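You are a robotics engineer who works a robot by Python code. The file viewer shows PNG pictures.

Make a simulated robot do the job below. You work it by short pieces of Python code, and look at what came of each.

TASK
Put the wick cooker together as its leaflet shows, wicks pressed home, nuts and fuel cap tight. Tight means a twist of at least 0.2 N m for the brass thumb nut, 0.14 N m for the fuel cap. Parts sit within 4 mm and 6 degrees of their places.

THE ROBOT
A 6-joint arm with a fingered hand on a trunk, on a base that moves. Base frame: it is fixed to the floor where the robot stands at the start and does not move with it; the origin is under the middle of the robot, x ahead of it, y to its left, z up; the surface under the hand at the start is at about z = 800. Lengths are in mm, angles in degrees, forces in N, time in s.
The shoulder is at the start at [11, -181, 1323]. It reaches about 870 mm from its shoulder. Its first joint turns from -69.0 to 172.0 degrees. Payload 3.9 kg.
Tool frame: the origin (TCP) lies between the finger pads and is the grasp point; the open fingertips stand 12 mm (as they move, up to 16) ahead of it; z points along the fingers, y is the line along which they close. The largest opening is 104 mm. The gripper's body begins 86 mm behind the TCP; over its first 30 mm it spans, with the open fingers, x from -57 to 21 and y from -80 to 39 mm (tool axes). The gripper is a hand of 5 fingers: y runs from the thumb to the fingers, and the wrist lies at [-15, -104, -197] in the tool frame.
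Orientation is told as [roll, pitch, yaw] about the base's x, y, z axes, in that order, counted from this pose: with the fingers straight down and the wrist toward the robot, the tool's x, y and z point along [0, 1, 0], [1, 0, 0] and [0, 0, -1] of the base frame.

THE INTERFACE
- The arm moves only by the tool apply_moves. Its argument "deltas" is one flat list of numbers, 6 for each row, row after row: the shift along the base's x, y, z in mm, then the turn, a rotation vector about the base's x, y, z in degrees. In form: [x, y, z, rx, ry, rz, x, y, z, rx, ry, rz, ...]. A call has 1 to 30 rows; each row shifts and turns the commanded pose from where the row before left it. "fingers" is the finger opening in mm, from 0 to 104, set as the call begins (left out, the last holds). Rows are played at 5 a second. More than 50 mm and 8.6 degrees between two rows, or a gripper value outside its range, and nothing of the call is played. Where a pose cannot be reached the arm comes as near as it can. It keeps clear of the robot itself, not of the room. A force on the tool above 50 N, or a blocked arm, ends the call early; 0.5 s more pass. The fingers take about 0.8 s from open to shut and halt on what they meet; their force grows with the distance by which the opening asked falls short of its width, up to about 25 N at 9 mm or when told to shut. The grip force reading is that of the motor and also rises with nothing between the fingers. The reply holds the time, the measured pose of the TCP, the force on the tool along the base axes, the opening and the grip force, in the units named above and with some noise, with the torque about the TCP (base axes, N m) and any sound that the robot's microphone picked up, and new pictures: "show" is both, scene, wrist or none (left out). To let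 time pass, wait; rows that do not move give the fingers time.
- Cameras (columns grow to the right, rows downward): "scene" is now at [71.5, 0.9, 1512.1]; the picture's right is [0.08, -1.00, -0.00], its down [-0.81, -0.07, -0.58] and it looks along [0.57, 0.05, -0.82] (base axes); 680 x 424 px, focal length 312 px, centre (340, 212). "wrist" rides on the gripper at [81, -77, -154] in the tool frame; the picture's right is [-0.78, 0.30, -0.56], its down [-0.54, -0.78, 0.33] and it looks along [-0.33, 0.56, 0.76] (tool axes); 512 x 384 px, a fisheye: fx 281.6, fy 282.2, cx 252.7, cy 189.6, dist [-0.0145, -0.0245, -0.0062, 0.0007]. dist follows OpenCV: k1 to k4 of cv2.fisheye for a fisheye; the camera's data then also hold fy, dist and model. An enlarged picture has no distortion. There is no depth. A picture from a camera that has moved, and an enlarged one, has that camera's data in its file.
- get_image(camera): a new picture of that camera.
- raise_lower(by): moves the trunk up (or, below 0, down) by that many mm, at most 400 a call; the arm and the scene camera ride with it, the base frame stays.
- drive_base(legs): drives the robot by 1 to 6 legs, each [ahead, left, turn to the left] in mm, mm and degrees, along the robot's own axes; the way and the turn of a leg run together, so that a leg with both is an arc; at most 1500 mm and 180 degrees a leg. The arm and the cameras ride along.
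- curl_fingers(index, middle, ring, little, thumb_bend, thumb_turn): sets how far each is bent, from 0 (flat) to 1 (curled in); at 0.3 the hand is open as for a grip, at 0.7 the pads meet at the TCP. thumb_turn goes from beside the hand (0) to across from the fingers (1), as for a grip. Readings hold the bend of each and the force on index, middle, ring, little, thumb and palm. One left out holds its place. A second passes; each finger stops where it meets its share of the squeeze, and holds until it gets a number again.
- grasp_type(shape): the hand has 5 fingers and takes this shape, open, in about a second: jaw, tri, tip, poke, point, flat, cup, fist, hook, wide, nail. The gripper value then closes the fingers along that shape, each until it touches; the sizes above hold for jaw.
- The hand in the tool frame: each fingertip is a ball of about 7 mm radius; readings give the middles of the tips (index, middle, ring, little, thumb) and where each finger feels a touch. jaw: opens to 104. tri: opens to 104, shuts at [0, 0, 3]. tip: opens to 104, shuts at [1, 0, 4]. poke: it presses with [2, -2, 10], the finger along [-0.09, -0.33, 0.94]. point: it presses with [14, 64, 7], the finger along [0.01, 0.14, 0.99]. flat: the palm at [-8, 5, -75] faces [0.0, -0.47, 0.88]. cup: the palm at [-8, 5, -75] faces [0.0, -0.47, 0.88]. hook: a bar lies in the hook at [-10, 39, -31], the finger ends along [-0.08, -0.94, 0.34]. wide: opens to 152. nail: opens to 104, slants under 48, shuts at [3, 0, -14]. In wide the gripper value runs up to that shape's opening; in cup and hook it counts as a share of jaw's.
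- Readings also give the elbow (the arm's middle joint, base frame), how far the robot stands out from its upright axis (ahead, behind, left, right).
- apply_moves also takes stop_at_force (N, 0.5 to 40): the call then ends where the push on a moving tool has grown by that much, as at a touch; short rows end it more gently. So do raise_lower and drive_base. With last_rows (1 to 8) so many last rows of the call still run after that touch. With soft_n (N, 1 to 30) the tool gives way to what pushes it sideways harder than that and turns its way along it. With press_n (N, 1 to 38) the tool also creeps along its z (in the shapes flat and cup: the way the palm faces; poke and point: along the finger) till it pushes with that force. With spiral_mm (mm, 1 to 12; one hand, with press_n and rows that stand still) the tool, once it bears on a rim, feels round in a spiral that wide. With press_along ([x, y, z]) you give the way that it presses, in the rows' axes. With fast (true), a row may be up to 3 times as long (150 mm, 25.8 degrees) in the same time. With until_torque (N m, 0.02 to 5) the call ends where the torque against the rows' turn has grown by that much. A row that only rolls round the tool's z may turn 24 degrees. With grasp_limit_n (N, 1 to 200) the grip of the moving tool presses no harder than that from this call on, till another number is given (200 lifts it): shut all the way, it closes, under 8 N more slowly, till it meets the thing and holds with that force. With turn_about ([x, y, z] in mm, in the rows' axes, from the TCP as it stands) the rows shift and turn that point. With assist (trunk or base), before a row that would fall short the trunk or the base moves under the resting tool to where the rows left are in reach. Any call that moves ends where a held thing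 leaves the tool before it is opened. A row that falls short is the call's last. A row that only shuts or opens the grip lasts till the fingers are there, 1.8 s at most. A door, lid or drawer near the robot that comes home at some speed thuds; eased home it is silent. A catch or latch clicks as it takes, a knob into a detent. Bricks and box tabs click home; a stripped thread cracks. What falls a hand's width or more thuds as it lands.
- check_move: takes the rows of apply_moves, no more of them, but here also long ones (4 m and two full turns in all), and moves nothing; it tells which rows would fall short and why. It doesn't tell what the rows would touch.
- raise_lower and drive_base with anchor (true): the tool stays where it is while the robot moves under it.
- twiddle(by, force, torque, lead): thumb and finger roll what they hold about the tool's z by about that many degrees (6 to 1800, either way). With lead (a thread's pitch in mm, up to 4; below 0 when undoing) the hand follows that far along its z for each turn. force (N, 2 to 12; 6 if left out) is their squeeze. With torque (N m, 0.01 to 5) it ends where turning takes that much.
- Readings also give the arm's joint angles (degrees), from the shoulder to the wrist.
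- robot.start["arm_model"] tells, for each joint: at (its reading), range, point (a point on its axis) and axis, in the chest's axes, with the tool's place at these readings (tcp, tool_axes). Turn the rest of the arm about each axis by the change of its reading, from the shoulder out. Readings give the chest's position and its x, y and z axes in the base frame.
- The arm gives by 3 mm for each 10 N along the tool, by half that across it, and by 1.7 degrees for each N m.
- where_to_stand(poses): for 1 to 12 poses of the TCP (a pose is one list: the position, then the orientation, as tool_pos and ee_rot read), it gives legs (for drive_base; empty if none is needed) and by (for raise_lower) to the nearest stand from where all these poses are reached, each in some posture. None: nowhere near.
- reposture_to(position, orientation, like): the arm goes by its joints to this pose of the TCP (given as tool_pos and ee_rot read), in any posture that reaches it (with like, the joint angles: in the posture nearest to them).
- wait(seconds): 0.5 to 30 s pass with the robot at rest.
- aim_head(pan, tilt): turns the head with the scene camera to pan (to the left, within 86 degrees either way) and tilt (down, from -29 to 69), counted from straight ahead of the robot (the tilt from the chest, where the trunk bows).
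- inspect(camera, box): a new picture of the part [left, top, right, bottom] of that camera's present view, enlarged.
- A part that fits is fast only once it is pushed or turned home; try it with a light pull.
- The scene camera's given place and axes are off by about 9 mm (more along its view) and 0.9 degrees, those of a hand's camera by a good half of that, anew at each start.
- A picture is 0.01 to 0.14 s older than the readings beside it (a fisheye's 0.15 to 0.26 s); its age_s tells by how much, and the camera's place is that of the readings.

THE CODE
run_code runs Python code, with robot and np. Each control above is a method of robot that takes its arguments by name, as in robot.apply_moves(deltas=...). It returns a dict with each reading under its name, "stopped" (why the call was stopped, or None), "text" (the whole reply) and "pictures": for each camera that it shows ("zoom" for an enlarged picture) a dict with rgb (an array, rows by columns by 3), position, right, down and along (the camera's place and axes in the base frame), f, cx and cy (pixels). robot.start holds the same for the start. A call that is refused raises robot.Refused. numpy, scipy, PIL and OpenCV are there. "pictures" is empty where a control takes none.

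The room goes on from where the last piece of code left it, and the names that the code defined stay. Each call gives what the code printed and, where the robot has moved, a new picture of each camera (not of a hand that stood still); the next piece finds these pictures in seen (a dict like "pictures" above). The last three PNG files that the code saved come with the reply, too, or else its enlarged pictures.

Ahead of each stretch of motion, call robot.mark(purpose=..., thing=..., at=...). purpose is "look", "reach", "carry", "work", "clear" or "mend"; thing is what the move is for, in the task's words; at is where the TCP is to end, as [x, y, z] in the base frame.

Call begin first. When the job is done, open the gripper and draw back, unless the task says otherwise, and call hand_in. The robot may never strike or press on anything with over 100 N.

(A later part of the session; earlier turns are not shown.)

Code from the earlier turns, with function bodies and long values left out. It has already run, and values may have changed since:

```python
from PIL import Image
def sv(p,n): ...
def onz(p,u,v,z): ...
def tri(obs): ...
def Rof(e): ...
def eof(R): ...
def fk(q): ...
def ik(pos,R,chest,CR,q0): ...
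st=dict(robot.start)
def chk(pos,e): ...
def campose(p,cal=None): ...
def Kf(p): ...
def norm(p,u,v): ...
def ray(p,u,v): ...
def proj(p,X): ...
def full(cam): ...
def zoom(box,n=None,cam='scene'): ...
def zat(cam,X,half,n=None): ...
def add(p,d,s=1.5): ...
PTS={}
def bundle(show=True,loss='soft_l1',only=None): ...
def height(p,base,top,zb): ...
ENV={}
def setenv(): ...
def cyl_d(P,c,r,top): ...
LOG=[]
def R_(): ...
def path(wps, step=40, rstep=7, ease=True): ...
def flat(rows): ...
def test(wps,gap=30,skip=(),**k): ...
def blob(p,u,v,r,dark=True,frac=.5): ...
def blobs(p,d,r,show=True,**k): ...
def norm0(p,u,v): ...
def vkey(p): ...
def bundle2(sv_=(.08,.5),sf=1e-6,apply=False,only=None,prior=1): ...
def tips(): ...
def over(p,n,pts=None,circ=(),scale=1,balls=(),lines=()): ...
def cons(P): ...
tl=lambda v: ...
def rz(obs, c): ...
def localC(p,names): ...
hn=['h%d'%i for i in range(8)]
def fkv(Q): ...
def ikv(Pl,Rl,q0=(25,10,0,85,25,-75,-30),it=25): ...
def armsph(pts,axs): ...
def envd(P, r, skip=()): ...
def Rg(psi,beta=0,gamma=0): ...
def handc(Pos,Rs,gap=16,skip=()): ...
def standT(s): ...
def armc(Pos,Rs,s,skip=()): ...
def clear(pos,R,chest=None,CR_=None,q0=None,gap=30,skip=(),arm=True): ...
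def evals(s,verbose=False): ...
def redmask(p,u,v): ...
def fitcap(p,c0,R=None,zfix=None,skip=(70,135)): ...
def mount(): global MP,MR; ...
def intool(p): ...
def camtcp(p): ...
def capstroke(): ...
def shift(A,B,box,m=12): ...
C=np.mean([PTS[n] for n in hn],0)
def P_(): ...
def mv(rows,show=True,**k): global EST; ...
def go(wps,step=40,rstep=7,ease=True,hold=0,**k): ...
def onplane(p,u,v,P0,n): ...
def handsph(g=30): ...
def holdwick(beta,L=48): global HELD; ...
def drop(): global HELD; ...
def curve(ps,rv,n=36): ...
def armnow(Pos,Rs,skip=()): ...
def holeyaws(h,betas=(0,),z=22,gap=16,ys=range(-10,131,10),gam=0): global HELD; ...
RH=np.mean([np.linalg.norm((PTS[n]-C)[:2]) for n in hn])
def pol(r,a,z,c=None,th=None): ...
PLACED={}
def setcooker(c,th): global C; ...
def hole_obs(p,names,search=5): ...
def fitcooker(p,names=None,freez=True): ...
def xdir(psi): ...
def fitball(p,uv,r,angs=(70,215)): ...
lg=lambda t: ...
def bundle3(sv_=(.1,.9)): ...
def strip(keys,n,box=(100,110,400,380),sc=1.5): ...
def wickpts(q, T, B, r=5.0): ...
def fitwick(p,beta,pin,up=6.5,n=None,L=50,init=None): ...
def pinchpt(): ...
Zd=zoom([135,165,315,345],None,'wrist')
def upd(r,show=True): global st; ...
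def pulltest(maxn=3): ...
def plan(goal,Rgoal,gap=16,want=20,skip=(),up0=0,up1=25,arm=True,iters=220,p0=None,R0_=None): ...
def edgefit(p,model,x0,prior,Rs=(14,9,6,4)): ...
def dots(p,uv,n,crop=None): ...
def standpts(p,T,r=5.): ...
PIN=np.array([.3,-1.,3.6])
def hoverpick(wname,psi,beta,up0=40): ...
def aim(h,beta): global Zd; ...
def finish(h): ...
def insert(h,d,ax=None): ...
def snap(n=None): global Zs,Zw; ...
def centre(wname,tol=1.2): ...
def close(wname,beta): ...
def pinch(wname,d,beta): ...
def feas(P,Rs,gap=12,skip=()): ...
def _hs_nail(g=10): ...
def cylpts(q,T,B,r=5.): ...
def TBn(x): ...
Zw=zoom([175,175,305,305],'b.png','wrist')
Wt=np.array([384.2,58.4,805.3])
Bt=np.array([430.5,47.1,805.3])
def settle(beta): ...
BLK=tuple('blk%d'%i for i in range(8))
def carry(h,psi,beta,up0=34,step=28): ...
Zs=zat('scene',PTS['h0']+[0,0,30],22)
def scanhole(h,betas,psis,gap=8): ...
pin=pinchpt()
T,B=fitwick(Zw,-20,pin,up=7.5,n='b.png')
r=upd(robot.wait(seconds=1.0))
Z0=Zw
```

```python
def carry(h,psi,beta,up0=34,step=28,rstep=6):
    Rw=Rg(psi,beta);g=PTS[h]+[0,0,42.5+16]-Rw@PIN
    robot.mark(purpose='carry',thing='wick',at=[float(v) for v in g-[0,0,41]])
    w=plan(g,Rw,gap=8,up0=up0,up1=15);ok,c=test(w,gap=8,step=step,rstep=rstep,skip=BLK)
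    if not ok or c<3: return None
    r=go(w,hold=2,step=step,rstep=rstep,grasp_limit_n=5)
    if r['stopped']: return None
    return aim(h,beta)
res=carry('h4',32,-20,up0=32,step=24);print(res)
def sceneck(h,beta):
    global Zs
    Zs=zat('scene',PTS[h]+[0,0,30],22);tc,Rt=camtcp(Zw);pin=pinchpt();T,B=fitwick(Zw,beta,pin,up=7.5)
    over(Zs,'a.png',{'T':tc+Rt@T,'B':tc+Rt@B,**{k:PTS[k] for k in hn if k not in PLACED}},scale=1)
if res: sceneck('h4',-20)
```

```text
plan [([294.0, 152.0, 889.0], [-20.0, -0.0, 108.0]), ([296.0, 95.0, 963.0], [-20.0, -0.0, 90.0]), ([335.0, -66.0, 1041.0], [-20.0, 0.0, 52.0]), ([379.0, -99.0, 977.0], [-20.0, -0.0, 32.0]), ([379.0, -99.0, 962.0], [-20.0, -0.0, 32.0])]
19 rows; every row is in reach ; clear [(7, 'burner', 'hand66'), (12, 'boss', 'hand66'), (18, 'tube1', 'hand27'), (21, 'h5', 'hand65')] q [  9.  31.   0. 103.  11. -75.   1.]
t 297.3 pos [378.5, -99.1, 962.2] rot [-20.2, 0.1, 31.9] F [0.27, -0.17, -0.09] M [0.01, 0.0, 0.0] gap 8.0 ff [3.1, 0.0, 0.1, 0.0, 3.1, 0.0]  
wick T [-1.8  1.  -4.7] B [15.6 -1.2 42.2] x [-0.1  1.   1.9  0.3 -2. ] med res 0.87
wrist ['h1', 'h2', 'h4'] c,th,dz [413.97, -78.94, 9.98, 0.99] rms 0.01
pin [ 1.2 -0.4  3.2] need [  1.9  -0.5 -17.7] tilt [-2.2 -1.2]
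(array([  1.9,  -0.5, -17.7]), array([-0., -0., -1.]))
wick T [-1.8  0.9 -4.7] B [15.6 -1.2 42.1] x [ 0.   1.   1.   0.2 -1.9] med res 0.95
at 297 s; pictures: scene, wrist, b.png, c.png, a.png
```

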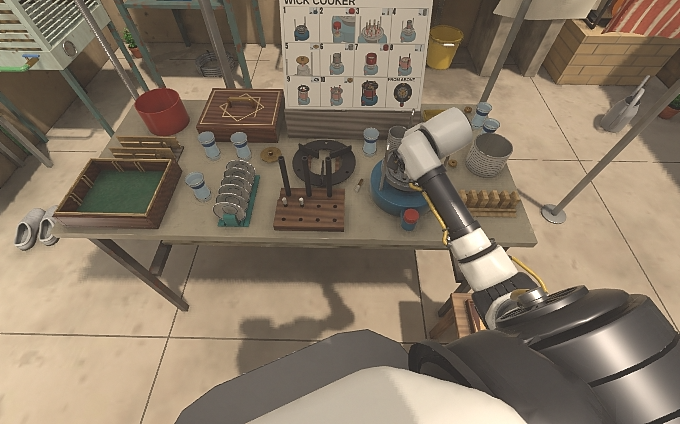

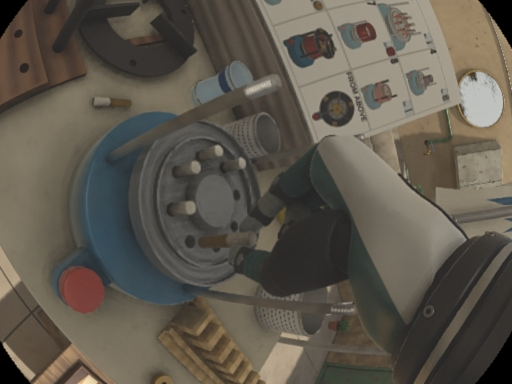

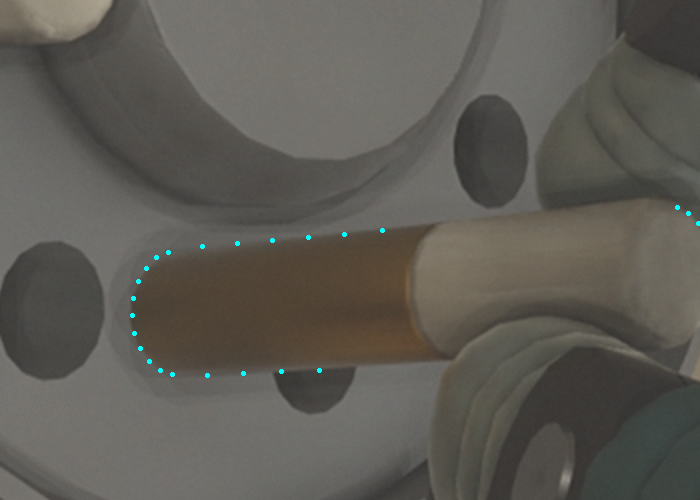

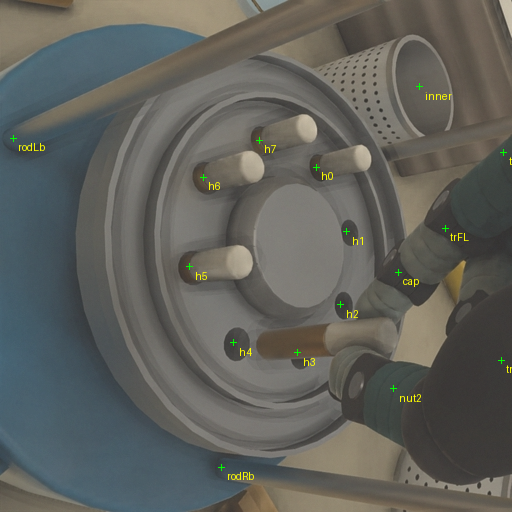

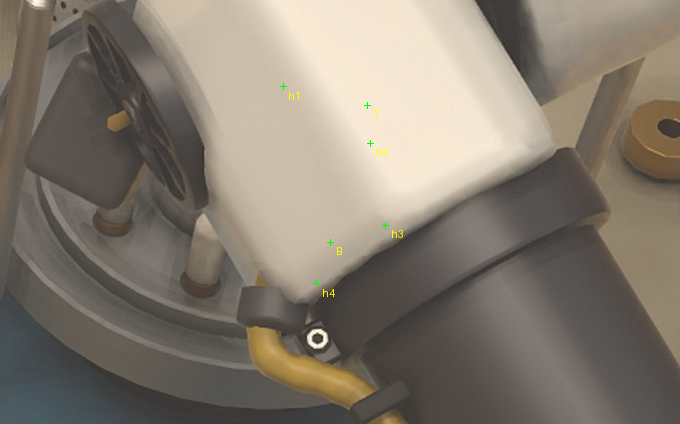

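```python
hd=insert('h4',*res);print(hd,st.get('touch'))
if hd and 'snap' in str(hd): print(finish('h4'))
```

```text
t 301.0 pos [381.1, -101.0, 918.4] rot [-20.3, -1.8, 31.9] F [1.3, -1.4, 1.9] M [0.0, -0.06, 0.04] gap 9.0 ff [3.3, 0.0, 0.0, 0.1, 3.4, 0.0] STOP stopped in row 15: the force on the tool changed by as much as was ask HEARD snap
depth 26.0
snap [[2.4, 5.4, 2.5], None, None, None, [0.8, -5.9, 1.8]]
t 302.1 pos [379.3, -100.8, 919.5] rot [-20.3, -1.6, 31.8] F [0.88, -2.86, -0.13] M [-0.02, 0.02, 0.03] gap 6.5 ff [3.8, 0.0, 0.0, 0.0, 4.8, 0.0]  
t 303.0 pos [380.9, -101.3, 919.0] rot [-20.3, -1.7, 32.0] F [-0.33, -2.42, -1.58] M [-0.01, 0.0, 0.04] gap 6.2 ff [3.5, 0.0, 0.0, 0.1, 5.0, 0.0]  
t 304.4 pos [378.6, -99.6, 921.2] rot [-20.2, -1.7, 32.0] F [-1.14, -1.0, -0.16] M [0.01, -0.02, -0.01] gap 17.2 ff [3.1, 0.0, 0.0, 0.1, 0.0, 0.0]  
True
at 304 s; pictures: scene, wrist
```

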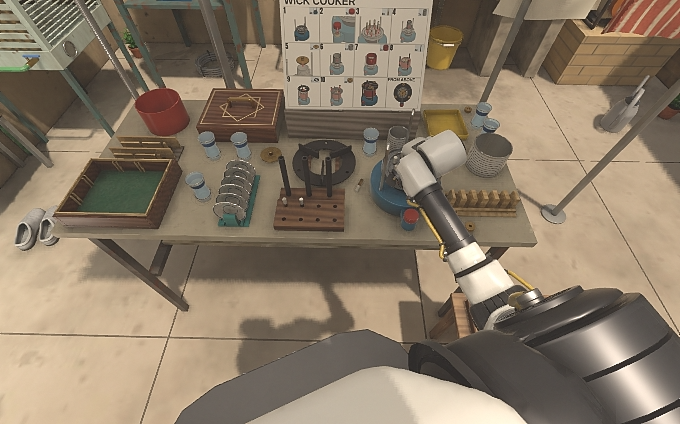

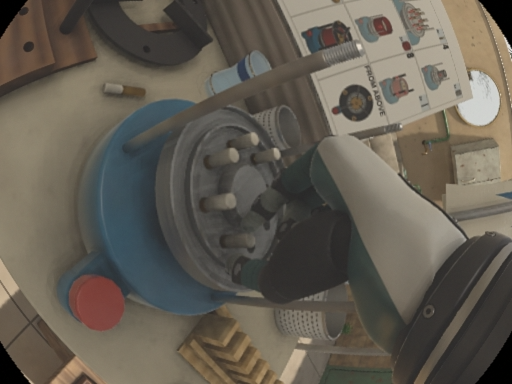

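```python
def hoverpick(wname,psi,beta,up0=40,cmin=-1):
    Rw=Rg(psi,beta);X=PTS[wname].copy();X[2]=855;g=X-[0,0,6.5]-Rw@PIN
    robot.mark(purpose='reach',thing='wick',at=[float(v) for v in g])
    w=plan(g+[0,0,21],Rw,gap=20,up0=up0,up1=15);ok,c=test(w,gap=20)
    if not ok or c<cmin: return None
    go(w,hold=2,fingers=st.get('_f',19));snap('h'+wname)
    x,e=edgefit(Zw,lambda x:standpts(Zw,X+[x[0],x[1],0]),[0,0],2.,Rs=(20,14,9,6,4));tc,Rt=camtcp(Zw);Xs=X+[x[0],x[1],0]
    dots(Zw,standpts(Zw,Xs)[0],'a.png',(50,200,850,800));d=Xs-[0,0,6.5]-(tc+Rt@PIN);print('offset',x,'res',round(e,2),'move',d,'tcp',tc,P_());return d,e
res=hoverpick('wb1',100,-20,up0=35)
if res and res[1]<1.2 and np.linalg.norm(res[0][:2])<6:
    ok=pinch('wb1',res[0]+[0,0,-1.5],-20);print(ok)
    if ok:
        robot.mark(purpose='carry',thing='wick',at=[float(v) for v in PTS['h3']+[0,0,20]]);print(settle(-20))
```

```text
plan [([380.0, -101.0, 956.0], [-20.0, -2.0, 32.0]), ([363.0, 2.0, 1061.0], [-20.0, -1.0, 56.0]), ([330.0, 96.0, 1009.0], [-20.0, -1.0, 72.0]), ([286.0, 197.0, 888.0], [-20.0, 0.0, 100.0]), ([286.0, 197.0, 873.0], [-20.0, 0.0, 100.0])]
14 rows; every row is in reach ; clear [(7, 'h4', 'hand31'), (10, 'wb1', 'hand31'), (19, 'boss', 'hand0'), (19, 'wb0', 'hand1')] q [ 24.  -2.   0.  83.  25. -75. -73.]
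t 307.7 pos [285.8, 195.8, 874.3] rot [-19.9, -0.3, 99.7] F [0.1, -0.02, -0.34] M [0.0, 0.0, -0.01] gap 19.8 ff [0.1, 0.1, 0.0, 0.0, 0.0, 0.1]  
offset [1.1 1.3] res 0.47 move [  1.1   0.8 -22.9] tcp [285.8 197.6 874.9] [285.8 196.4 873.7]
t 308.8 pos [287.3, 198.0, 848.7] rot [-20.1, -0.4, 99.7] F [0.18, 0.18, 0.17] M [-0.01, 0.01, 0.04] gap 19.8 ff [0.0, 0.0, 0.0, 0.0, 0.0, 0.1]  
low offset x,y 0.2 0.4 res 0.37 z 849.5
t 310.2 pos [287.3, 198.2, 848.9] rot [-20.1, -0.4, 99.7] F [0.14, -0.01, 0.0] M [-0.02, 0.02, 0.01] gap 6.1 ff [4.6, 0.1, 0.0, 0.0, 4.7, 0.0]  
[[0.9, 10.5, 4.3], [0.1, -10.0, 2.1]] [[1.4, 6.2, 3.7], None, None, None, [0.6, -4.3, 2.5]]
True
t 311.2 pos [285.2, 196.8, 855.9] rot [-20.1, -0.4, 99.7] F [0.23, -0.35, -0.41] M [0.01, -0.01, 0.03] gap 5.8 ff [4.6, 0.0, 0.1, 0.0, 4.6, 0.1]  
wick T [-1.8  2.2 -6. ] B [11.9 -0.2 42. ] x [-0.   0.7  2.1 -3.3 -2.2] med res 0.78
gap 5.8 pin [0.9 1.  3.2] grip below apex 9.6 [[0.9, 10.5, 4.3], [0.1, -10.0, 2.1]]
False
at 311 s; pictures: scene, wrist, a.png, b.png
```

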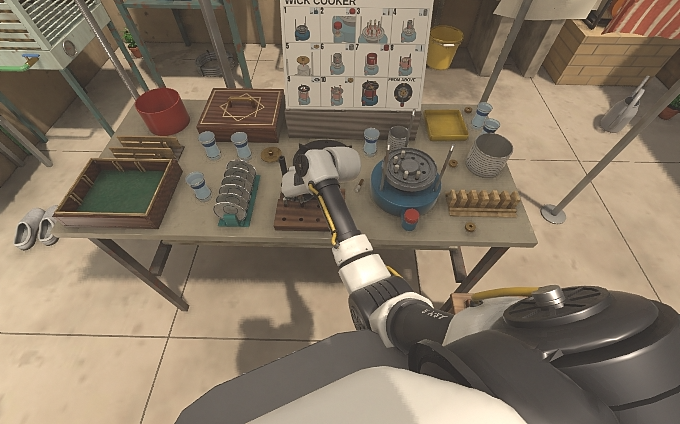

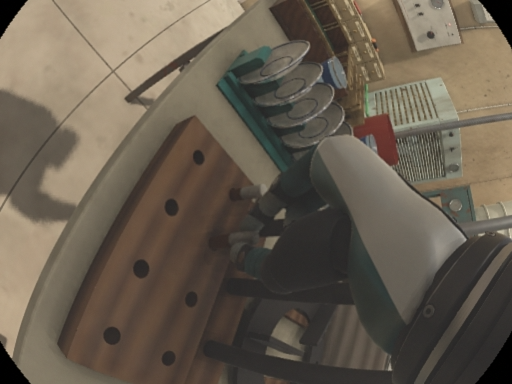

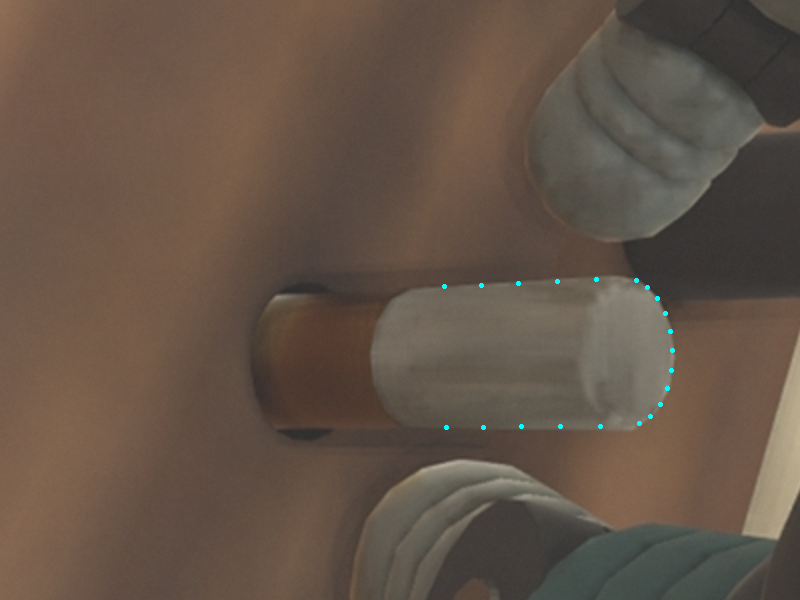

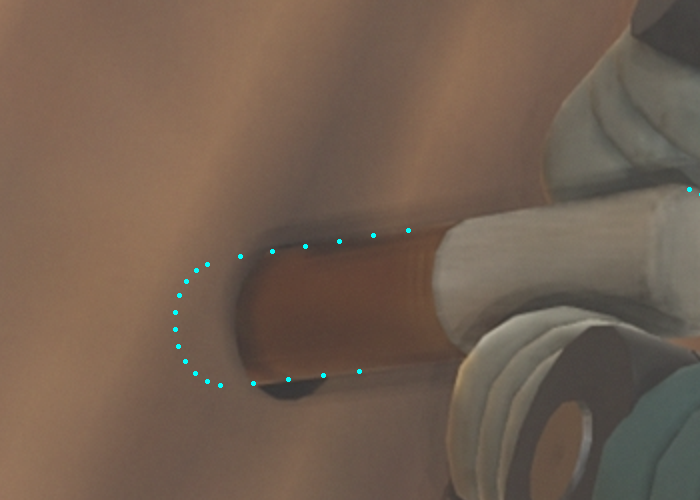

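```python
res=carry('h3',14,-20,up0=32,step=24);print(res)
```

```text
plan [([286.0, 197.0, 889.0], [-20.0, -0.0, 100.0]), ([295.0, 108.0, 976.0], [-20.0, -0.0, 77.0]), ([332.0, -50.0, 1056.0], [-20.0, -0.0, 44.0]), ([406.0, -117.0, 977.0], [-20.0, 0.0, 14.0]), ([406.0, -117.0, 962.0], [-20.0, 0.0, 14.0])]
22 rows; every row is in reach ; clear [(7, 'burner', 'hand66'), (13, 'boss', 'hand66'), (20, 'wb0', 'hand2'), (21, 'rodR', 'hand30')] q [ 17.  27.   0.  92.  -1. -79.  12.]
t 316.1 pos [407.2, -117.6, 960.4] rot [-20.1, 0.2, 14.2] F [0.1, 0.2, -0.36] M [0.0, -0.01, 0.02] gap 5.8 ff [4.6, 0.0, 0.1, 0.0, 4.6, 0.1]  
wick T [ 0.8  1.6 -1.7] B [11.7  0.5 47.1] x [ 0.9  0.5 -1.8 -5.8 -0.9] med res 0.5
wrist ['h1', 'h2', 'h3'] c,th,dz [413.55, -78.19, 9.85, -0.58] rms 0.01
pin [0.9 1.  3.2] need [ -3.    4.3 -12.9] tilt [ 0.6 -7.4]
(array([ -3. ,   4.3, -12.9]), array([ 0. , -0.1, -1. ]))
at 316 s; pictures: scene, wrist, b.png, c.png
```

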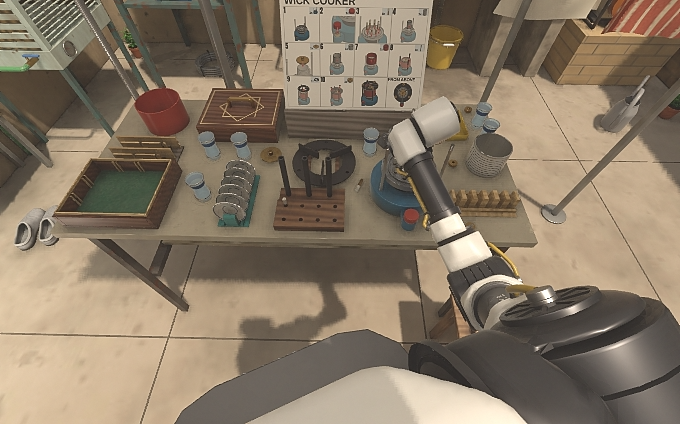

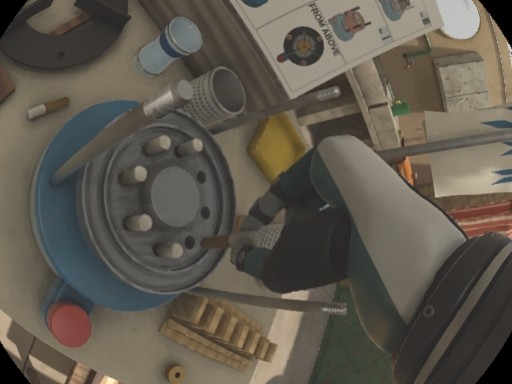

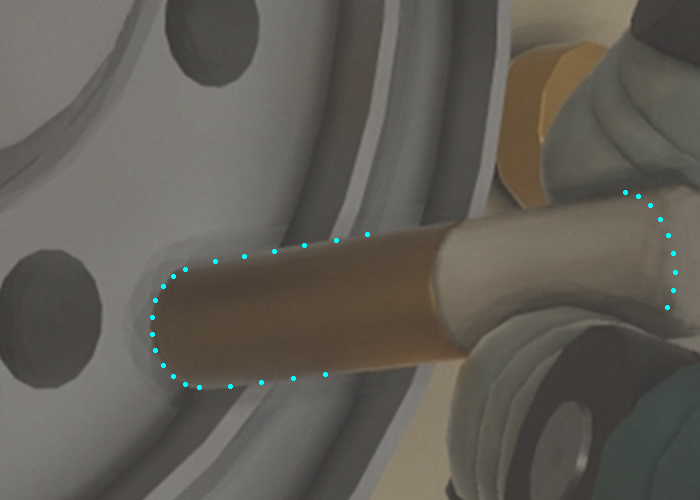

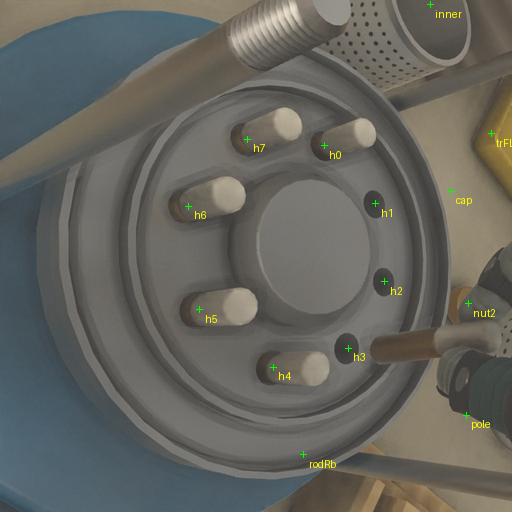

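```python
def aim2(h,beta,up,n='b.png'):
    pin=pinchpt();T,B=fitwick(Zw,beta,pin,up=up,n=n);x=fitcooker(Zd);tc,Rt=camtcp(Zd);H=pol(RH,22.5-45*int(h[1]),900+x[3],x[:2],x[2]);d=H-(tc+Rt@B);ax=Rt@(B-T)/50
    print('need',d,'tilt',np.degrees(ax[:2]));return d,ax
res=aim2('h3',-20,9.8)
q=intool(Zw)
def TBb(x,beta=-20,pin=pinchpt()):
    d0=Rg(0,beta).T@[0,0,-1];e1=np.cross([0,1,0],d0);e2=np.array([0,1.,0]);a=d0+e1*np.radians(x[0])+e2*np.radians(x[1]);a/=np.linalg.norm(a);c=pin+e1*x[3]+e2*x[4];return c-a*x[2],c+a*(50-x[2])
x,e=edgefit(Zw,lambda x:cylpts(q,*TBb(x)),np.array([-3,-3,9.6,0,0.]),np.array([8,8,3,.6,.6]),Rs=(12,8,6,4));print(x,e,TBb(x))
```

```text
wick T [-1.9  2.3 -6. ] B [13.9 -1.6 41.3] x [ 0.2  0.5 -0.2 -1.2 -3.5] med res 0.64
wrist ['h1', 'h2', 'h3'] c,th,dz [413.55, -78.19, 9.85, -0.58] rms 0.01
need [  0.1   1.  -17.6] tilt [-4.  -2.6]
[-4.9 -2.4  8.5  0.2  0.7] 0.4759183217141457 (array([-1.,  2., -5.]), array([12. , -0.1, 43.2]))
at 316 s; pictures: b.png
```

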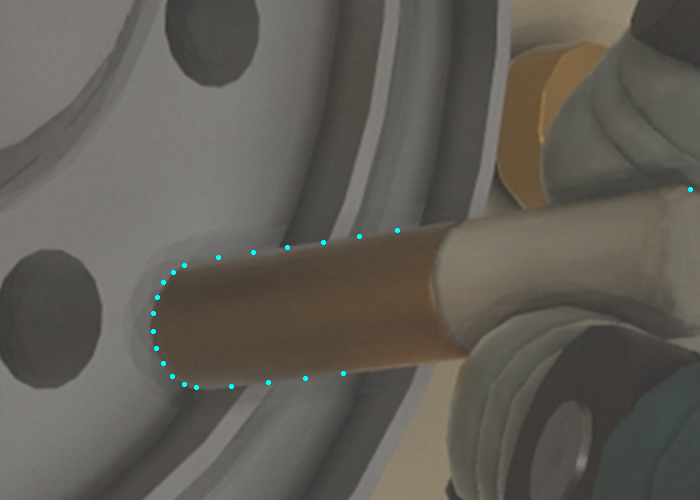

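```python
T1,B1=fitwick(Zw,-20,pinchpt(),up=9.8);T2,B2=TBb(x);T=(T1*.6+T2*.4);B=(B1*.6+B2*.4)
xx=fitcooker(Zd);tc,Rt=camtcp(Zd);H=pol(RH,22.5-45*3,900+xx[3],xx[:2],xx[2]);d=H-(tc+Rt@B);ax=Rt@(B-T)/50;print(d,np.degrees(ax))
hd=insert('h3',d,ax);print(hd,st.get('touch'))
if hd and 'snap' in str(hd): print(finish('h3'))
```

```text
wick T [-1.9  2.3 -6. ] B [13.9 -1.6 41.3] x [ 0.2  0.5 -0.2 -1.2 -3.5] med res 0.64
wrist ['h1', 'h2', 'h3'] c,th,dz [413.55, -78.19, 9.85, -0.58] rms 0.01
[ -0.7   1.7 -17.1] [ -2.9  -3.7 -57.1]
t 318.1 pos [402.9, -117.9, 943.4] rot [-17.7, -3.0, 14.2] F [0.4, -0.6, 1.2] M [0.03, 0.03, 0.01] gap 5.8 ff [5.0, 0.0, 0.0, 0.0, 4.8, 0.0] STOP stopped in row 7: the force on the tool changed by as much as was aske 
depth 0.6
None [[0.8, 6.1, 3.6], None, None, None, [1.8, -2.7, 2.3]]
at 318 s; pictures: scene, wrist
```

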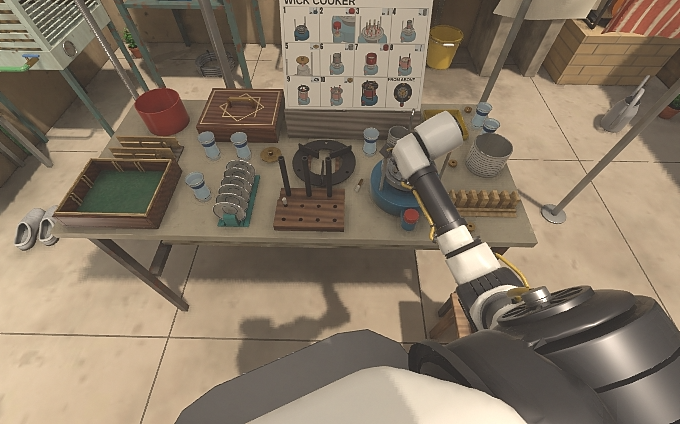

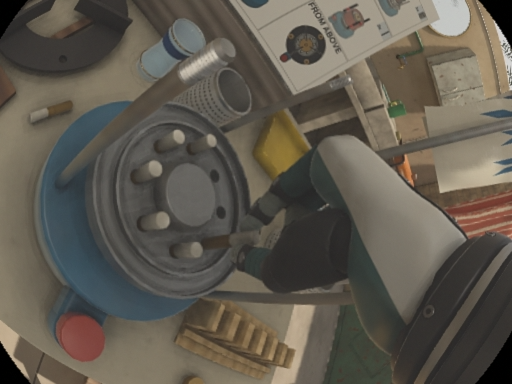

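```python
snap();Zd=zat('wrist',C,95);Zq=zat('wrist',PTS['h3'],32)
over(Zq,'a.png',{'h3':PTS['h3']},circ=[(PTS['h3'],5.4)],scale=2)
res=aim2('h3',-20,9.8)
```

```text
wick T [-2.   2.5 -6.3] B [13.  -1.6 41.2] x [-0.1  0.5  0.2 -1.9 -3.7] med res 1.15
wrist ['h1', 'h2'] c,th,dz [414.69, -77.63, 9.88, 0.18] rms 0.01
need [ 1.1 -0.4  0.2] tilt [-1.7 -0.4]
at 318 s; pictures: a.png, b.png
```

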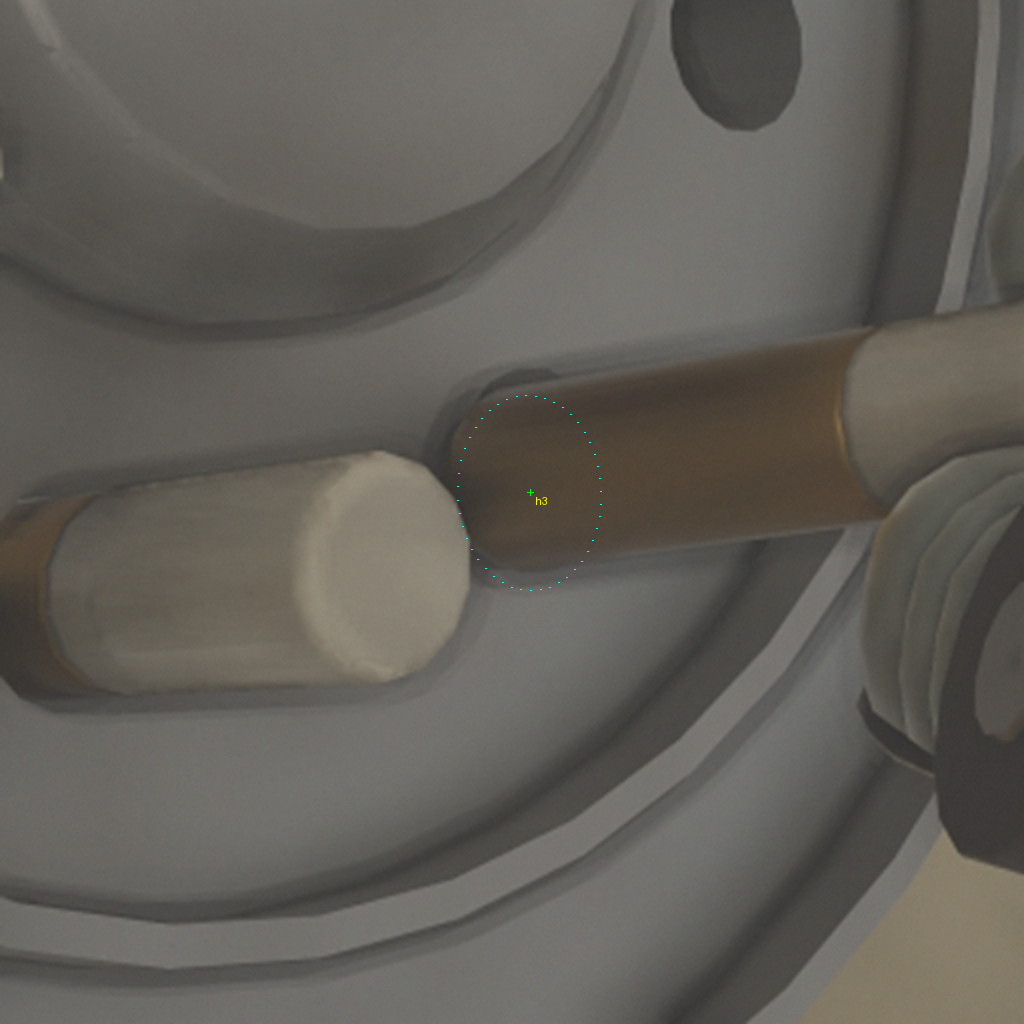

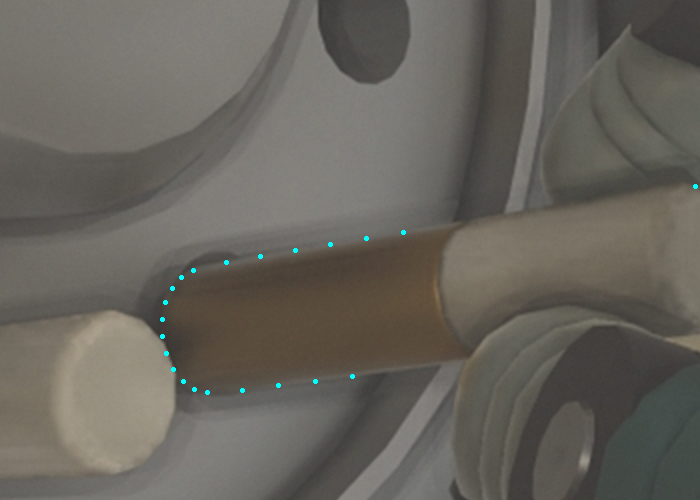

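```python
def wickpts(q,T,B,r=5.):
    o,_=campose(q);a=(B-T)/np.linalg.norm(B-T);v=B-o;s=np.cross(a,v);s/=np.linalg.norm(s);f=np.cross(s,a)
    if f@v<0: f=-f
    if proj(q,B+s)[1]>proj(q,B)[1]: s=-s
    Q=[];N=[];vv=v/np.linalg.norm(v)
    for t in np.radians(np.linspace(-80,80,11)):
        d=-f*np.cos(t)+s*np.sin(t);n=d+a*(-(d@vv)/(a@vv));c1=B+3.4*d;c2=B-2.2*a+5*d
        Q.append(c1 if (c1-c2)@n>0 else c2);N.append(n/np.linalg.norm(n))
    for t in np.linspace(4,22,6): Q.append(B-a*t+r*s);N.append(s)
    for t in np.linspace(4,15,4): Q.append(B-a*t-r*s);N.append(-s)
    for t in np.radians(np.linspace(-45,80,9)):
        d=f*np.cos(t)+s*np.sin(t);Q.append(T+a*1.2+(r-.1)*d);N.append(d-a*.3*np.cos(t))
    for t in np.radians(np.linspace(-50,60,7)): Q.append(T+a*20+r*(-f*np.cos(t)+s*np.sin(t)));N.append(a)
    Q=np.array(Q);uv=proj(q,Q);n=proj(q,Q+.5*np.array(N))-uv;return uv,n/np.linalg.norm(n,axis=1)[:,None]
res=aim2('h3',-20,9.8)
```

```text
wick T [-1.7  2.2 -6.9] B [15.  -3.1 39.9] x [ 0.8 -0.2  0.6 -0.3 -4.8] med res 1.37
wrist ['h1', 'h2'] c,th,dz [414.69, -77.63, 9.88, 0.18] rms 0.01
need [ 3.1 -2.2 -0.3] tilt [-3.5  1.2]
at 318 s; pictures: b.png
```

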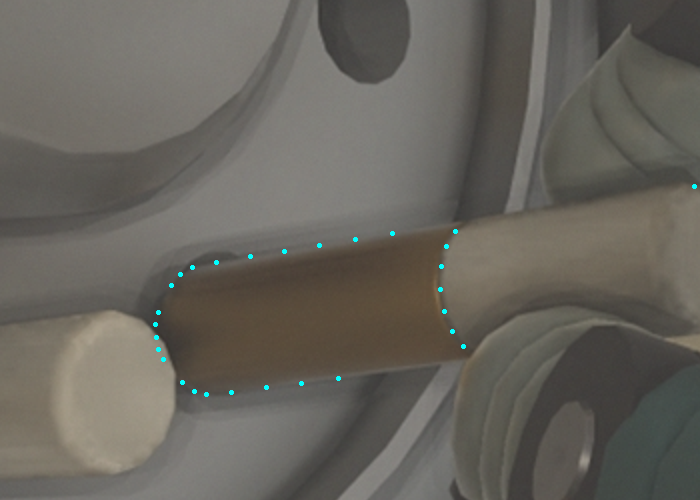

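```python
z0_=P_()[2]
r=mv([[0,0,3,0,0,0],[2.2,-1.3,0,0,0,0],[0]*6]+[[0,0,-3,0,0,0]]*12,stop_at_force=3.5);print(z0_-P_()[2],r.get('touch'))
if 'snap' in str(r.get('heard')): print(finish('h3'))
```

```text
t 321.6 pos [404.9, -119.9, 917.1] rot [-17.7, -2.7, 14.2] F [-0.6, -1.3, 0.2] M [-0.02, -0.03, -0.04] gap 5.3 ff [4.2, 0.0, 0.0, 0.1, 5.2, 0.0] STOP stopped in row 15: the force on the tool changed by as much as was ask HEARD snap
26.299999999999955 [[1.6, 5.4, 3.2], None, None, None, [0.7, -5.3, 3.1]]
t 322.5 pos [404.9, -120.0, 917.6] rot [-17.7, -2.7, 14.2] F [-1.35, -1.41, -1.51] M [-0.02, -0.02, 0.01] gap 5.3 ff [3.5, 0.0, 0.1, 0.0, 5.6, 0.0]  
t 323.9 pos [404.8, -118.7, 919.5] rot [-17.7, -2.9, 14.2] F [-0.36, -0.29, -0.62] M [-0.03, 0.02, -0.03] gap 19.9 ff [0.1, 0.1, 0.0, 0.0, 0.0, 0.0]  
True
at 324 s; pictures: scene, wrist
```

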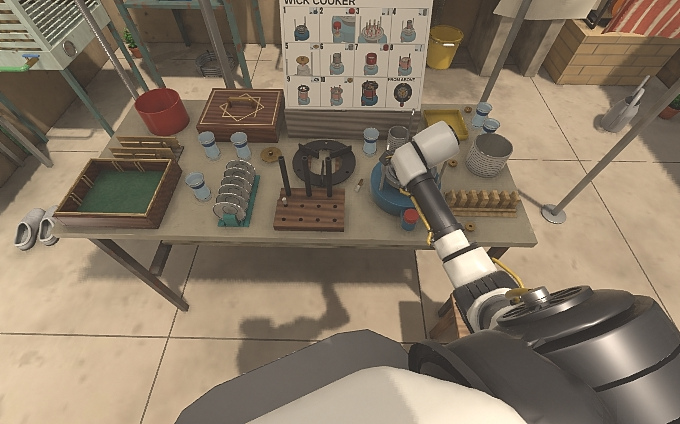

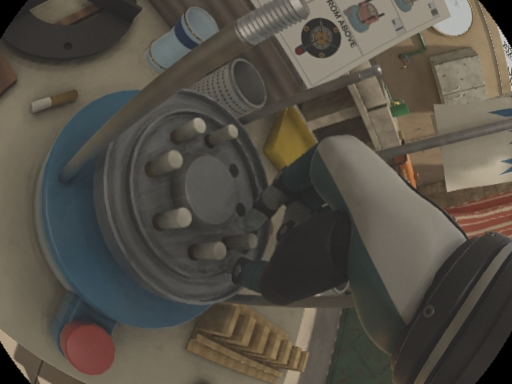

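```python
mid=(Wt+Bt)/2
Za=zat('wrist',mid,40);Zb=zat('scene',mid,20)
def liepts(p,x):
    c=np.array([x[0],x[1],805.3]);a=np.array([np.cos(np.radians(x[2])),np.sin(np.radians(x[2])),0]);T=c-a*25;B=c+a*25
    o,_=campose(p);v=c-o;s=np.cross(a,v);s/=np.linalg.norm(s);f=np.cross(s,a)
    if f@v<0: f=-f
    Q=[];N=[]
    for t in np.linspace(4,46,9):
        for sg in(1,-1): Q.append(T+a*t+sg*5*s);N.append(sg*s)
    for t in np.radians(np.linspace(-60,60,9)): Q.append(T+a*20+5*(-f*np.cos(t)+s*np.sin(t)));N.append(a)
    Q=np.array(Q);uv=proj(p,Q);n=proj(p,Q+.5*np.array(N))-uv;return uv,n/np.linalg.norm(n,axis=1)[:,None]
x0=np.array([*mid[:2],-13.7])
for p,n in((Za,'a.png'),(Zb,'b.png')):
    x,e=edgefit(p,lambda x:liepts(p,x),x0,np.array([4,4,5.]),Rs=(12,8,5,4));print(x,e);dots(p,liepts(p,x)[0],n,(0,0,1000,840))
scanhole('h1',(30,40,50),np.arange(-10,61,5));scanhole('h2',(30,40,50),np.arange(-10,61,5))
ENV['h1']=(PTS['h1'][:2],5,926);scanhole('h2',(-20,-10,0,10),np.arange(-20,131,10));ENV.pop('h1')
ENV['h2']=(PTS['h2'][:2],5,926);scanhole('h1',(-20,-10,0,10),np.arange(-20,131,10));ENV.pop('h2')
```

```text
[408.4  51.4 -14. ] 0.5311045539594055
[407.4  52.9 -14. ] 0.44002291139890315
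h1 30 [(15, 2, 0, 31, -56, 243), (20, 10, 0, 35, -60, 254), (25, 9, 1, 42, -63, 267), (30, 6, 1, 50, -67, 276), (35, 4, 1, 60, -70, 287)]
h1 40 [(10, 8, 0, 30, -51, 250), (15, 14, 0, 36, -56, 255), (20, 15, 0, 44, -61, 273), (25, 13, 1, 54, -67, 286)]
h1 50 [(0, 5, 0, 32, -39, 251), (5, 8, 0, 35, -45, 254), (10, 10, 0, 41, -52, 255), (15, 12, 0, 50, -60, 276)]
h2 30 [(20, 0, -1, 51, -58, 259), (25, 2, 0, 55, -62, 259), (30, 4, 2, 61, -67, 270), (35, 6, 3, 67, -72, 282), (40, 7, 4, 75, -75, 296)]
h2 40 [(15, 0, -2, 57, -54, 265), (20, 1, 0, 63, -60, 264), (25, 3, 1, 69, -67, 279), (30, 5, 2, 77, -73, 297)]
h2 50 [(15, 1, -1, 71, -58, 266), (20, 3, 0, 80, -67, 287)]
h2 -20 [(-20, 5, 1, 10, -80, 169), (-10, 2, 0, 13, -77, 166), (110, 0, 0, 67, -85, 275), (120, 4, 0, 77, -92, 286)]
h2 -10 [(-20, 4, 1, 19, -79, 175), (-10, 1, 0, 27, -76, 178), (80, 4, 2, 60, -75, 257), (90, 7, 1, 66, -81, 270), (100, 11, 0, 73, -87, 278)]
h2 0 [(-20, 0, 0, 35, -76, 178), (70, 0, -2, 64, -78, 268), (80, 3, 1, 72, -83, 277), (90, 6, 1, 82, -85, 280)]
h2 10 []
h1 -20 [(10, 0, -1, 20, -68, 168), (30, 4, 1, 38, -63, 179), (40, 1, -1, 50, -62, 185), (110, 0, -1, 67, -85, 276)]
h1 -10 [(-20, 1, 0, 18, -76, 174), (0, 0, 0, 25, -70, 180), (10, 1, 0, 33, -68, 186), (20, 2, 0, 44, -66, 194), (30, 2, 1, 57, -65, 201)]
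h1 0 [(-20, 12, 0, 23, -73, 180), (-10, 9, 0, 30, -71, 186), (0, 6, 0, 40, -68, 194), (10, 4, 0, 52, -66, 201), (20, 2, 0, 58, -65, 210), (30, 1, 0, 53, -65, 222)]
h1 10 [(-20, 10, 0, 35, -69, 183), (-10, 10, 0, 47, -66, 190), (0, 3, 0, 55, -64, 199), (10, 0, 0, 48, -62, 211), (20, 2, 0, 44, -63, 225)]
at 324 s; pictures: a.png, b.png
```

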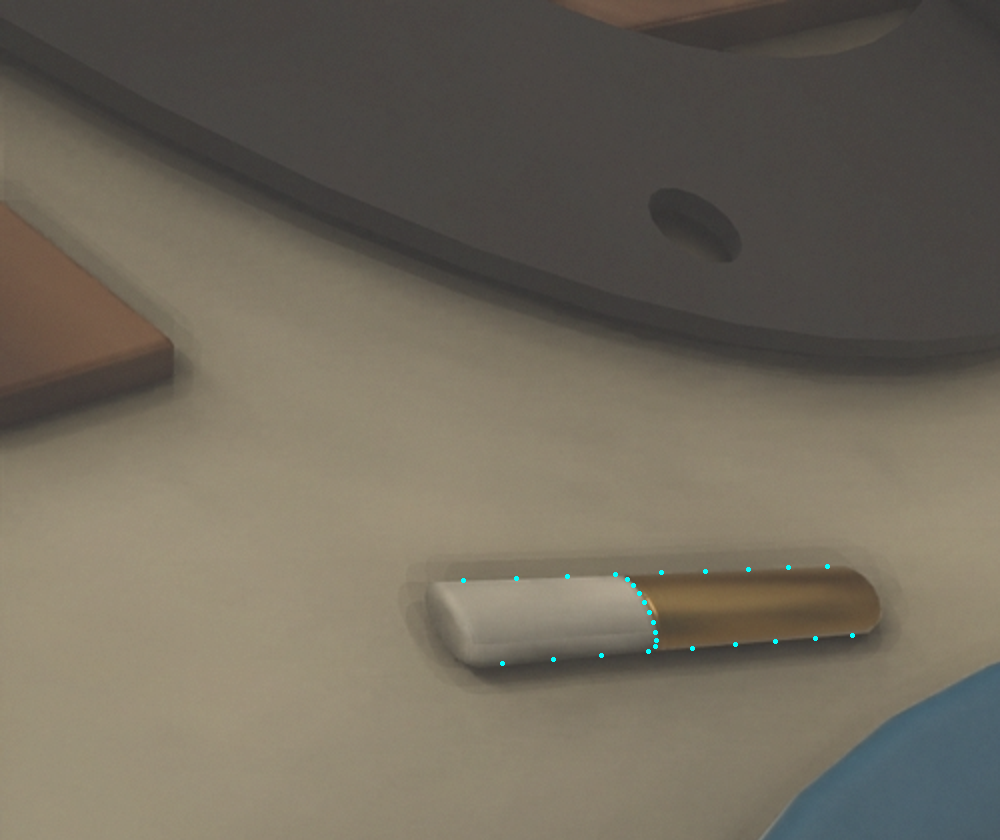

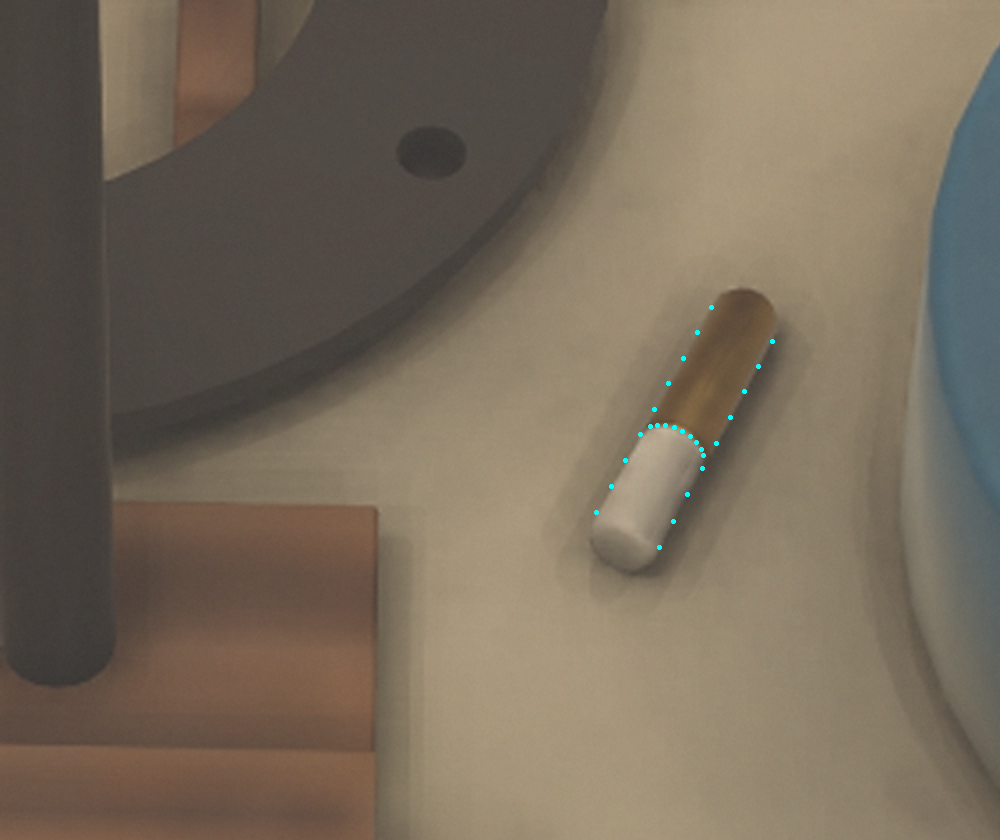

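```python
cr=tri([(Za,174/2,342/2),(Zb,377/2,508/2)]) if True else None
print(cr)
```

```text
(array([385.4,  93.5, 803.9]), array([0.1, 0.1]))
at 324 s; pictures: none, as the robot has not moved
```

```python
u=np.array([np.cos(np.radians(-14)),np.sin(np.radians(-14)),0]);F1c=np.array([407.7,52.4,805.3]);X=F1c-16*u;X[2]=808
ENV['plate']=(np.array([477.,180]),106,816)
out=[]
for psi in(70,73,76,79):
  for beta in(-38,-42,-46,-50):
    for gam in(-4,0,4):
        R=Rg(psi,beta,gam);p=X-R@PIN;c,q,e=clear(p,R,gap=19);d,dt,da,e,Q,body=feas(p[None],R[None],19)
        out.append((round(d[0],1),psi,beta,gam,round(dt[0],1),c,Q[0].round().tolist(),round(body[0])))
for o in sorted(out,key=lambda t:-t[0])[:10]: print(o)
for o in out:
    if o[1:4] in((73,-46,0),(76,-46,0),(73,-42,0)): print(o)
```

```text
(np.float64(10.1), 70, -50, -4, np.float64(1.8), [(10, 'tank', 'hand34'), (12, 'plate', 'hand3'), (12, 'tube2', 'hand9')], [12.0, 4.0, 0.0, 69.0, -11.0, -19.0, -43.0], 46)
(np.float64(9.8), 70, -42, 0, np.float64(4.1), [(10, 'tank', 'hand34'), (10, 'tube2', 'hand9'), (11, 'plate', 'hand4')], [15.0, 5.0, 0.0, 72.0, 1.0, -33.0, -50.0], 56)
(np.float64(9.7), 70, -46, -4, np.float64(2.2), [(10, 'tank', 'hand34'), (12, 'plate', 'hand3'), (12, 'tube2', 'hand9')], [13.0, 5.0, 0.0, 71.0, -2.0, -25.0, -48.0], 52)
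(np.float64(9.4), 70, -46, 0, np.float64(3.8), [(9, 'tube2', 'hand9'), (10, 'tank', 'hand34'), (11, 'plate', 'hand4')], [14.0, 4.0, 0.0, 71.0, -5.0, -28.0, -48.0], 49)
(np.float64(9.4), 73, -50, 0, np.float64(3.4), [(9, 'tank', 'hand34'), (12, 'tube2', 'hand8'), (13, 'plate', 'hand4')], [13.0, 4.0, 0.0, 71.0, -5.0, -24.0, -53.0], 48)
(np.float64(9.4), 73, -50, 4, np.float64(2.7), [(9, 'tube2', 'hand10'), (10, 'tank', 'hand34'), (12, 'plate', 'hand4')], [14.0, 4.0, 0.0, 70.0, -8.0, -28.0, -53.0], 45)
(np.float64(9.3), 73, -46, 4, np.float64(3.2), [(9, 'tube2', 'hand9'), (10, 'tank', 'hand34'), (12, 'plate', 'hand4')], [15.0, 5.0, 0.0, 71.0, -2.0, -33.0, -55.0], 51)
(np.float64(9.2), 73, -42, 4, np.float64(3.7), [(9, 'tank', 'hand34'), (9, 'tube2', 'hand9'), (11, 'plate', 'hand4')], [16.0, 6.0, 0.0, 72.0, 2.0, -37.0, -56.0], 57)
(np.float64(9.1), 70, -38, 0, np.float64(4.5), [(9, 'tank', 'hand35'), (11, 'plate', 'hand4'), (11, 'tube2', 'hand9')], [16.0, 7.0, 0.0, 72.0, 6.0, -37.0, -51.0], 63)
(np.float64(9.1), 70, -42, -4, np.float64(2.6), [(9, 'tank', 'hand35'), (12, 'plate', 'hand3'), (13, 'tube2', 'hand9')], [13.0, 6.0, 0.0, 73.0, 4.0, -29.0, -51.0], 60)
(np.float64(8.4), 73, -42, 0, np.float64(4.1), [(8, 'tank', 'hand35'), (13, 'plate', 'hand3'), (13, 'tube2', 'hand9')], [15.0, 7.0, 0.0, 73.0, 6.0, -34.0, -56.0], 62)
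(np.float64(9.0), 73, -46, 0, np.float64(3.8), [(9, 'tank', 'hand34'), (12, 'tube2', 'hand9'), (13, 'plate', 'hand4')], [13.0, 5.0, 0.0, 72.0, 1.0, -29.0, -55.0], 55)
(np.float64(7.5), 76, -46, 0, np.float64(3.8), [(8, 'tank', 'hand35'), (14, 'plate', 'hand3'), (15, 'tube2', 'hand8')], [13.0, 7.0, 0.0, 73.0, 8.0, -30.0, -62.0], 61)
at 324 s; pictures: none, as the robot has not moved
```

```python
Rw=Rg(73,-44);g=X-Rw@PIN;print(g)
robot.mark(purpose='mend',thing='fallen wick: pick it up',at=[float(v) for v in g])
w=plan(g+[-4,1,22],Rw,gap=19,up0=40,up1=30);ok,c=test(w,gap=19,step=36)
if ok and c>3:
    go(w,step=36,hold=2)
    Za=zat('wrist',F1c,45);x,e=edgefit(Za,lambda x:liepts(Za,x),np.r_[F1c[:2],-14],np.array([4,4,5.]),Rs=(14,9,5,4));print(x,e,camtcp(Za)[0],P_());dots(Za,liepts(Za,x)[0],'a.png',(0,0,1000,840))
    Zs=zat('scene',F1c,40,'b.png')
```

```text
[390.3  57.9 810.8]
plan [([405.0, -120.0, 959.0], [-18.0, -3.0, 14.0]), ([328.0, -27.0, 1057.0], [-28.0, -5.0, 36.0]), ([307.0, -11.0, 1004.0], [-32.0, -5.0, 46.0]), ([386.0, 59.0, 863.0], [-44.0, 0.0, 73.0]), ([386.0, 59.0, 833.0], [-44.0, 0.0, 73.0])]
15 rows; every row is in reach ; clear [(5, 'h3', 'hand31'), (11, 'tank', 'hand34'), (12, 'rodR', 'hand58'), (12, 'tube2', 'hand8')] q [ 13.   6.   0.  78.   3. -36. -55.]
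t 327.4 pos [387.4, 59.6, 834.0] rot [-43.9, -0.4, 72.9] F [0.09, -0.05, -0.11] M [-0.02, -0.01, 0.0] gap 19.9 ff [0.0, 0.1, 0.0, 0.0, 0.0, 0.0]  
[407.6  53.3 -14. ] 0.41586981313708143 [386.4  60.1 835.1] [386.9  59.3 833.5]
at 327 s; pictures: scene, wrist, a.png, b.png
```

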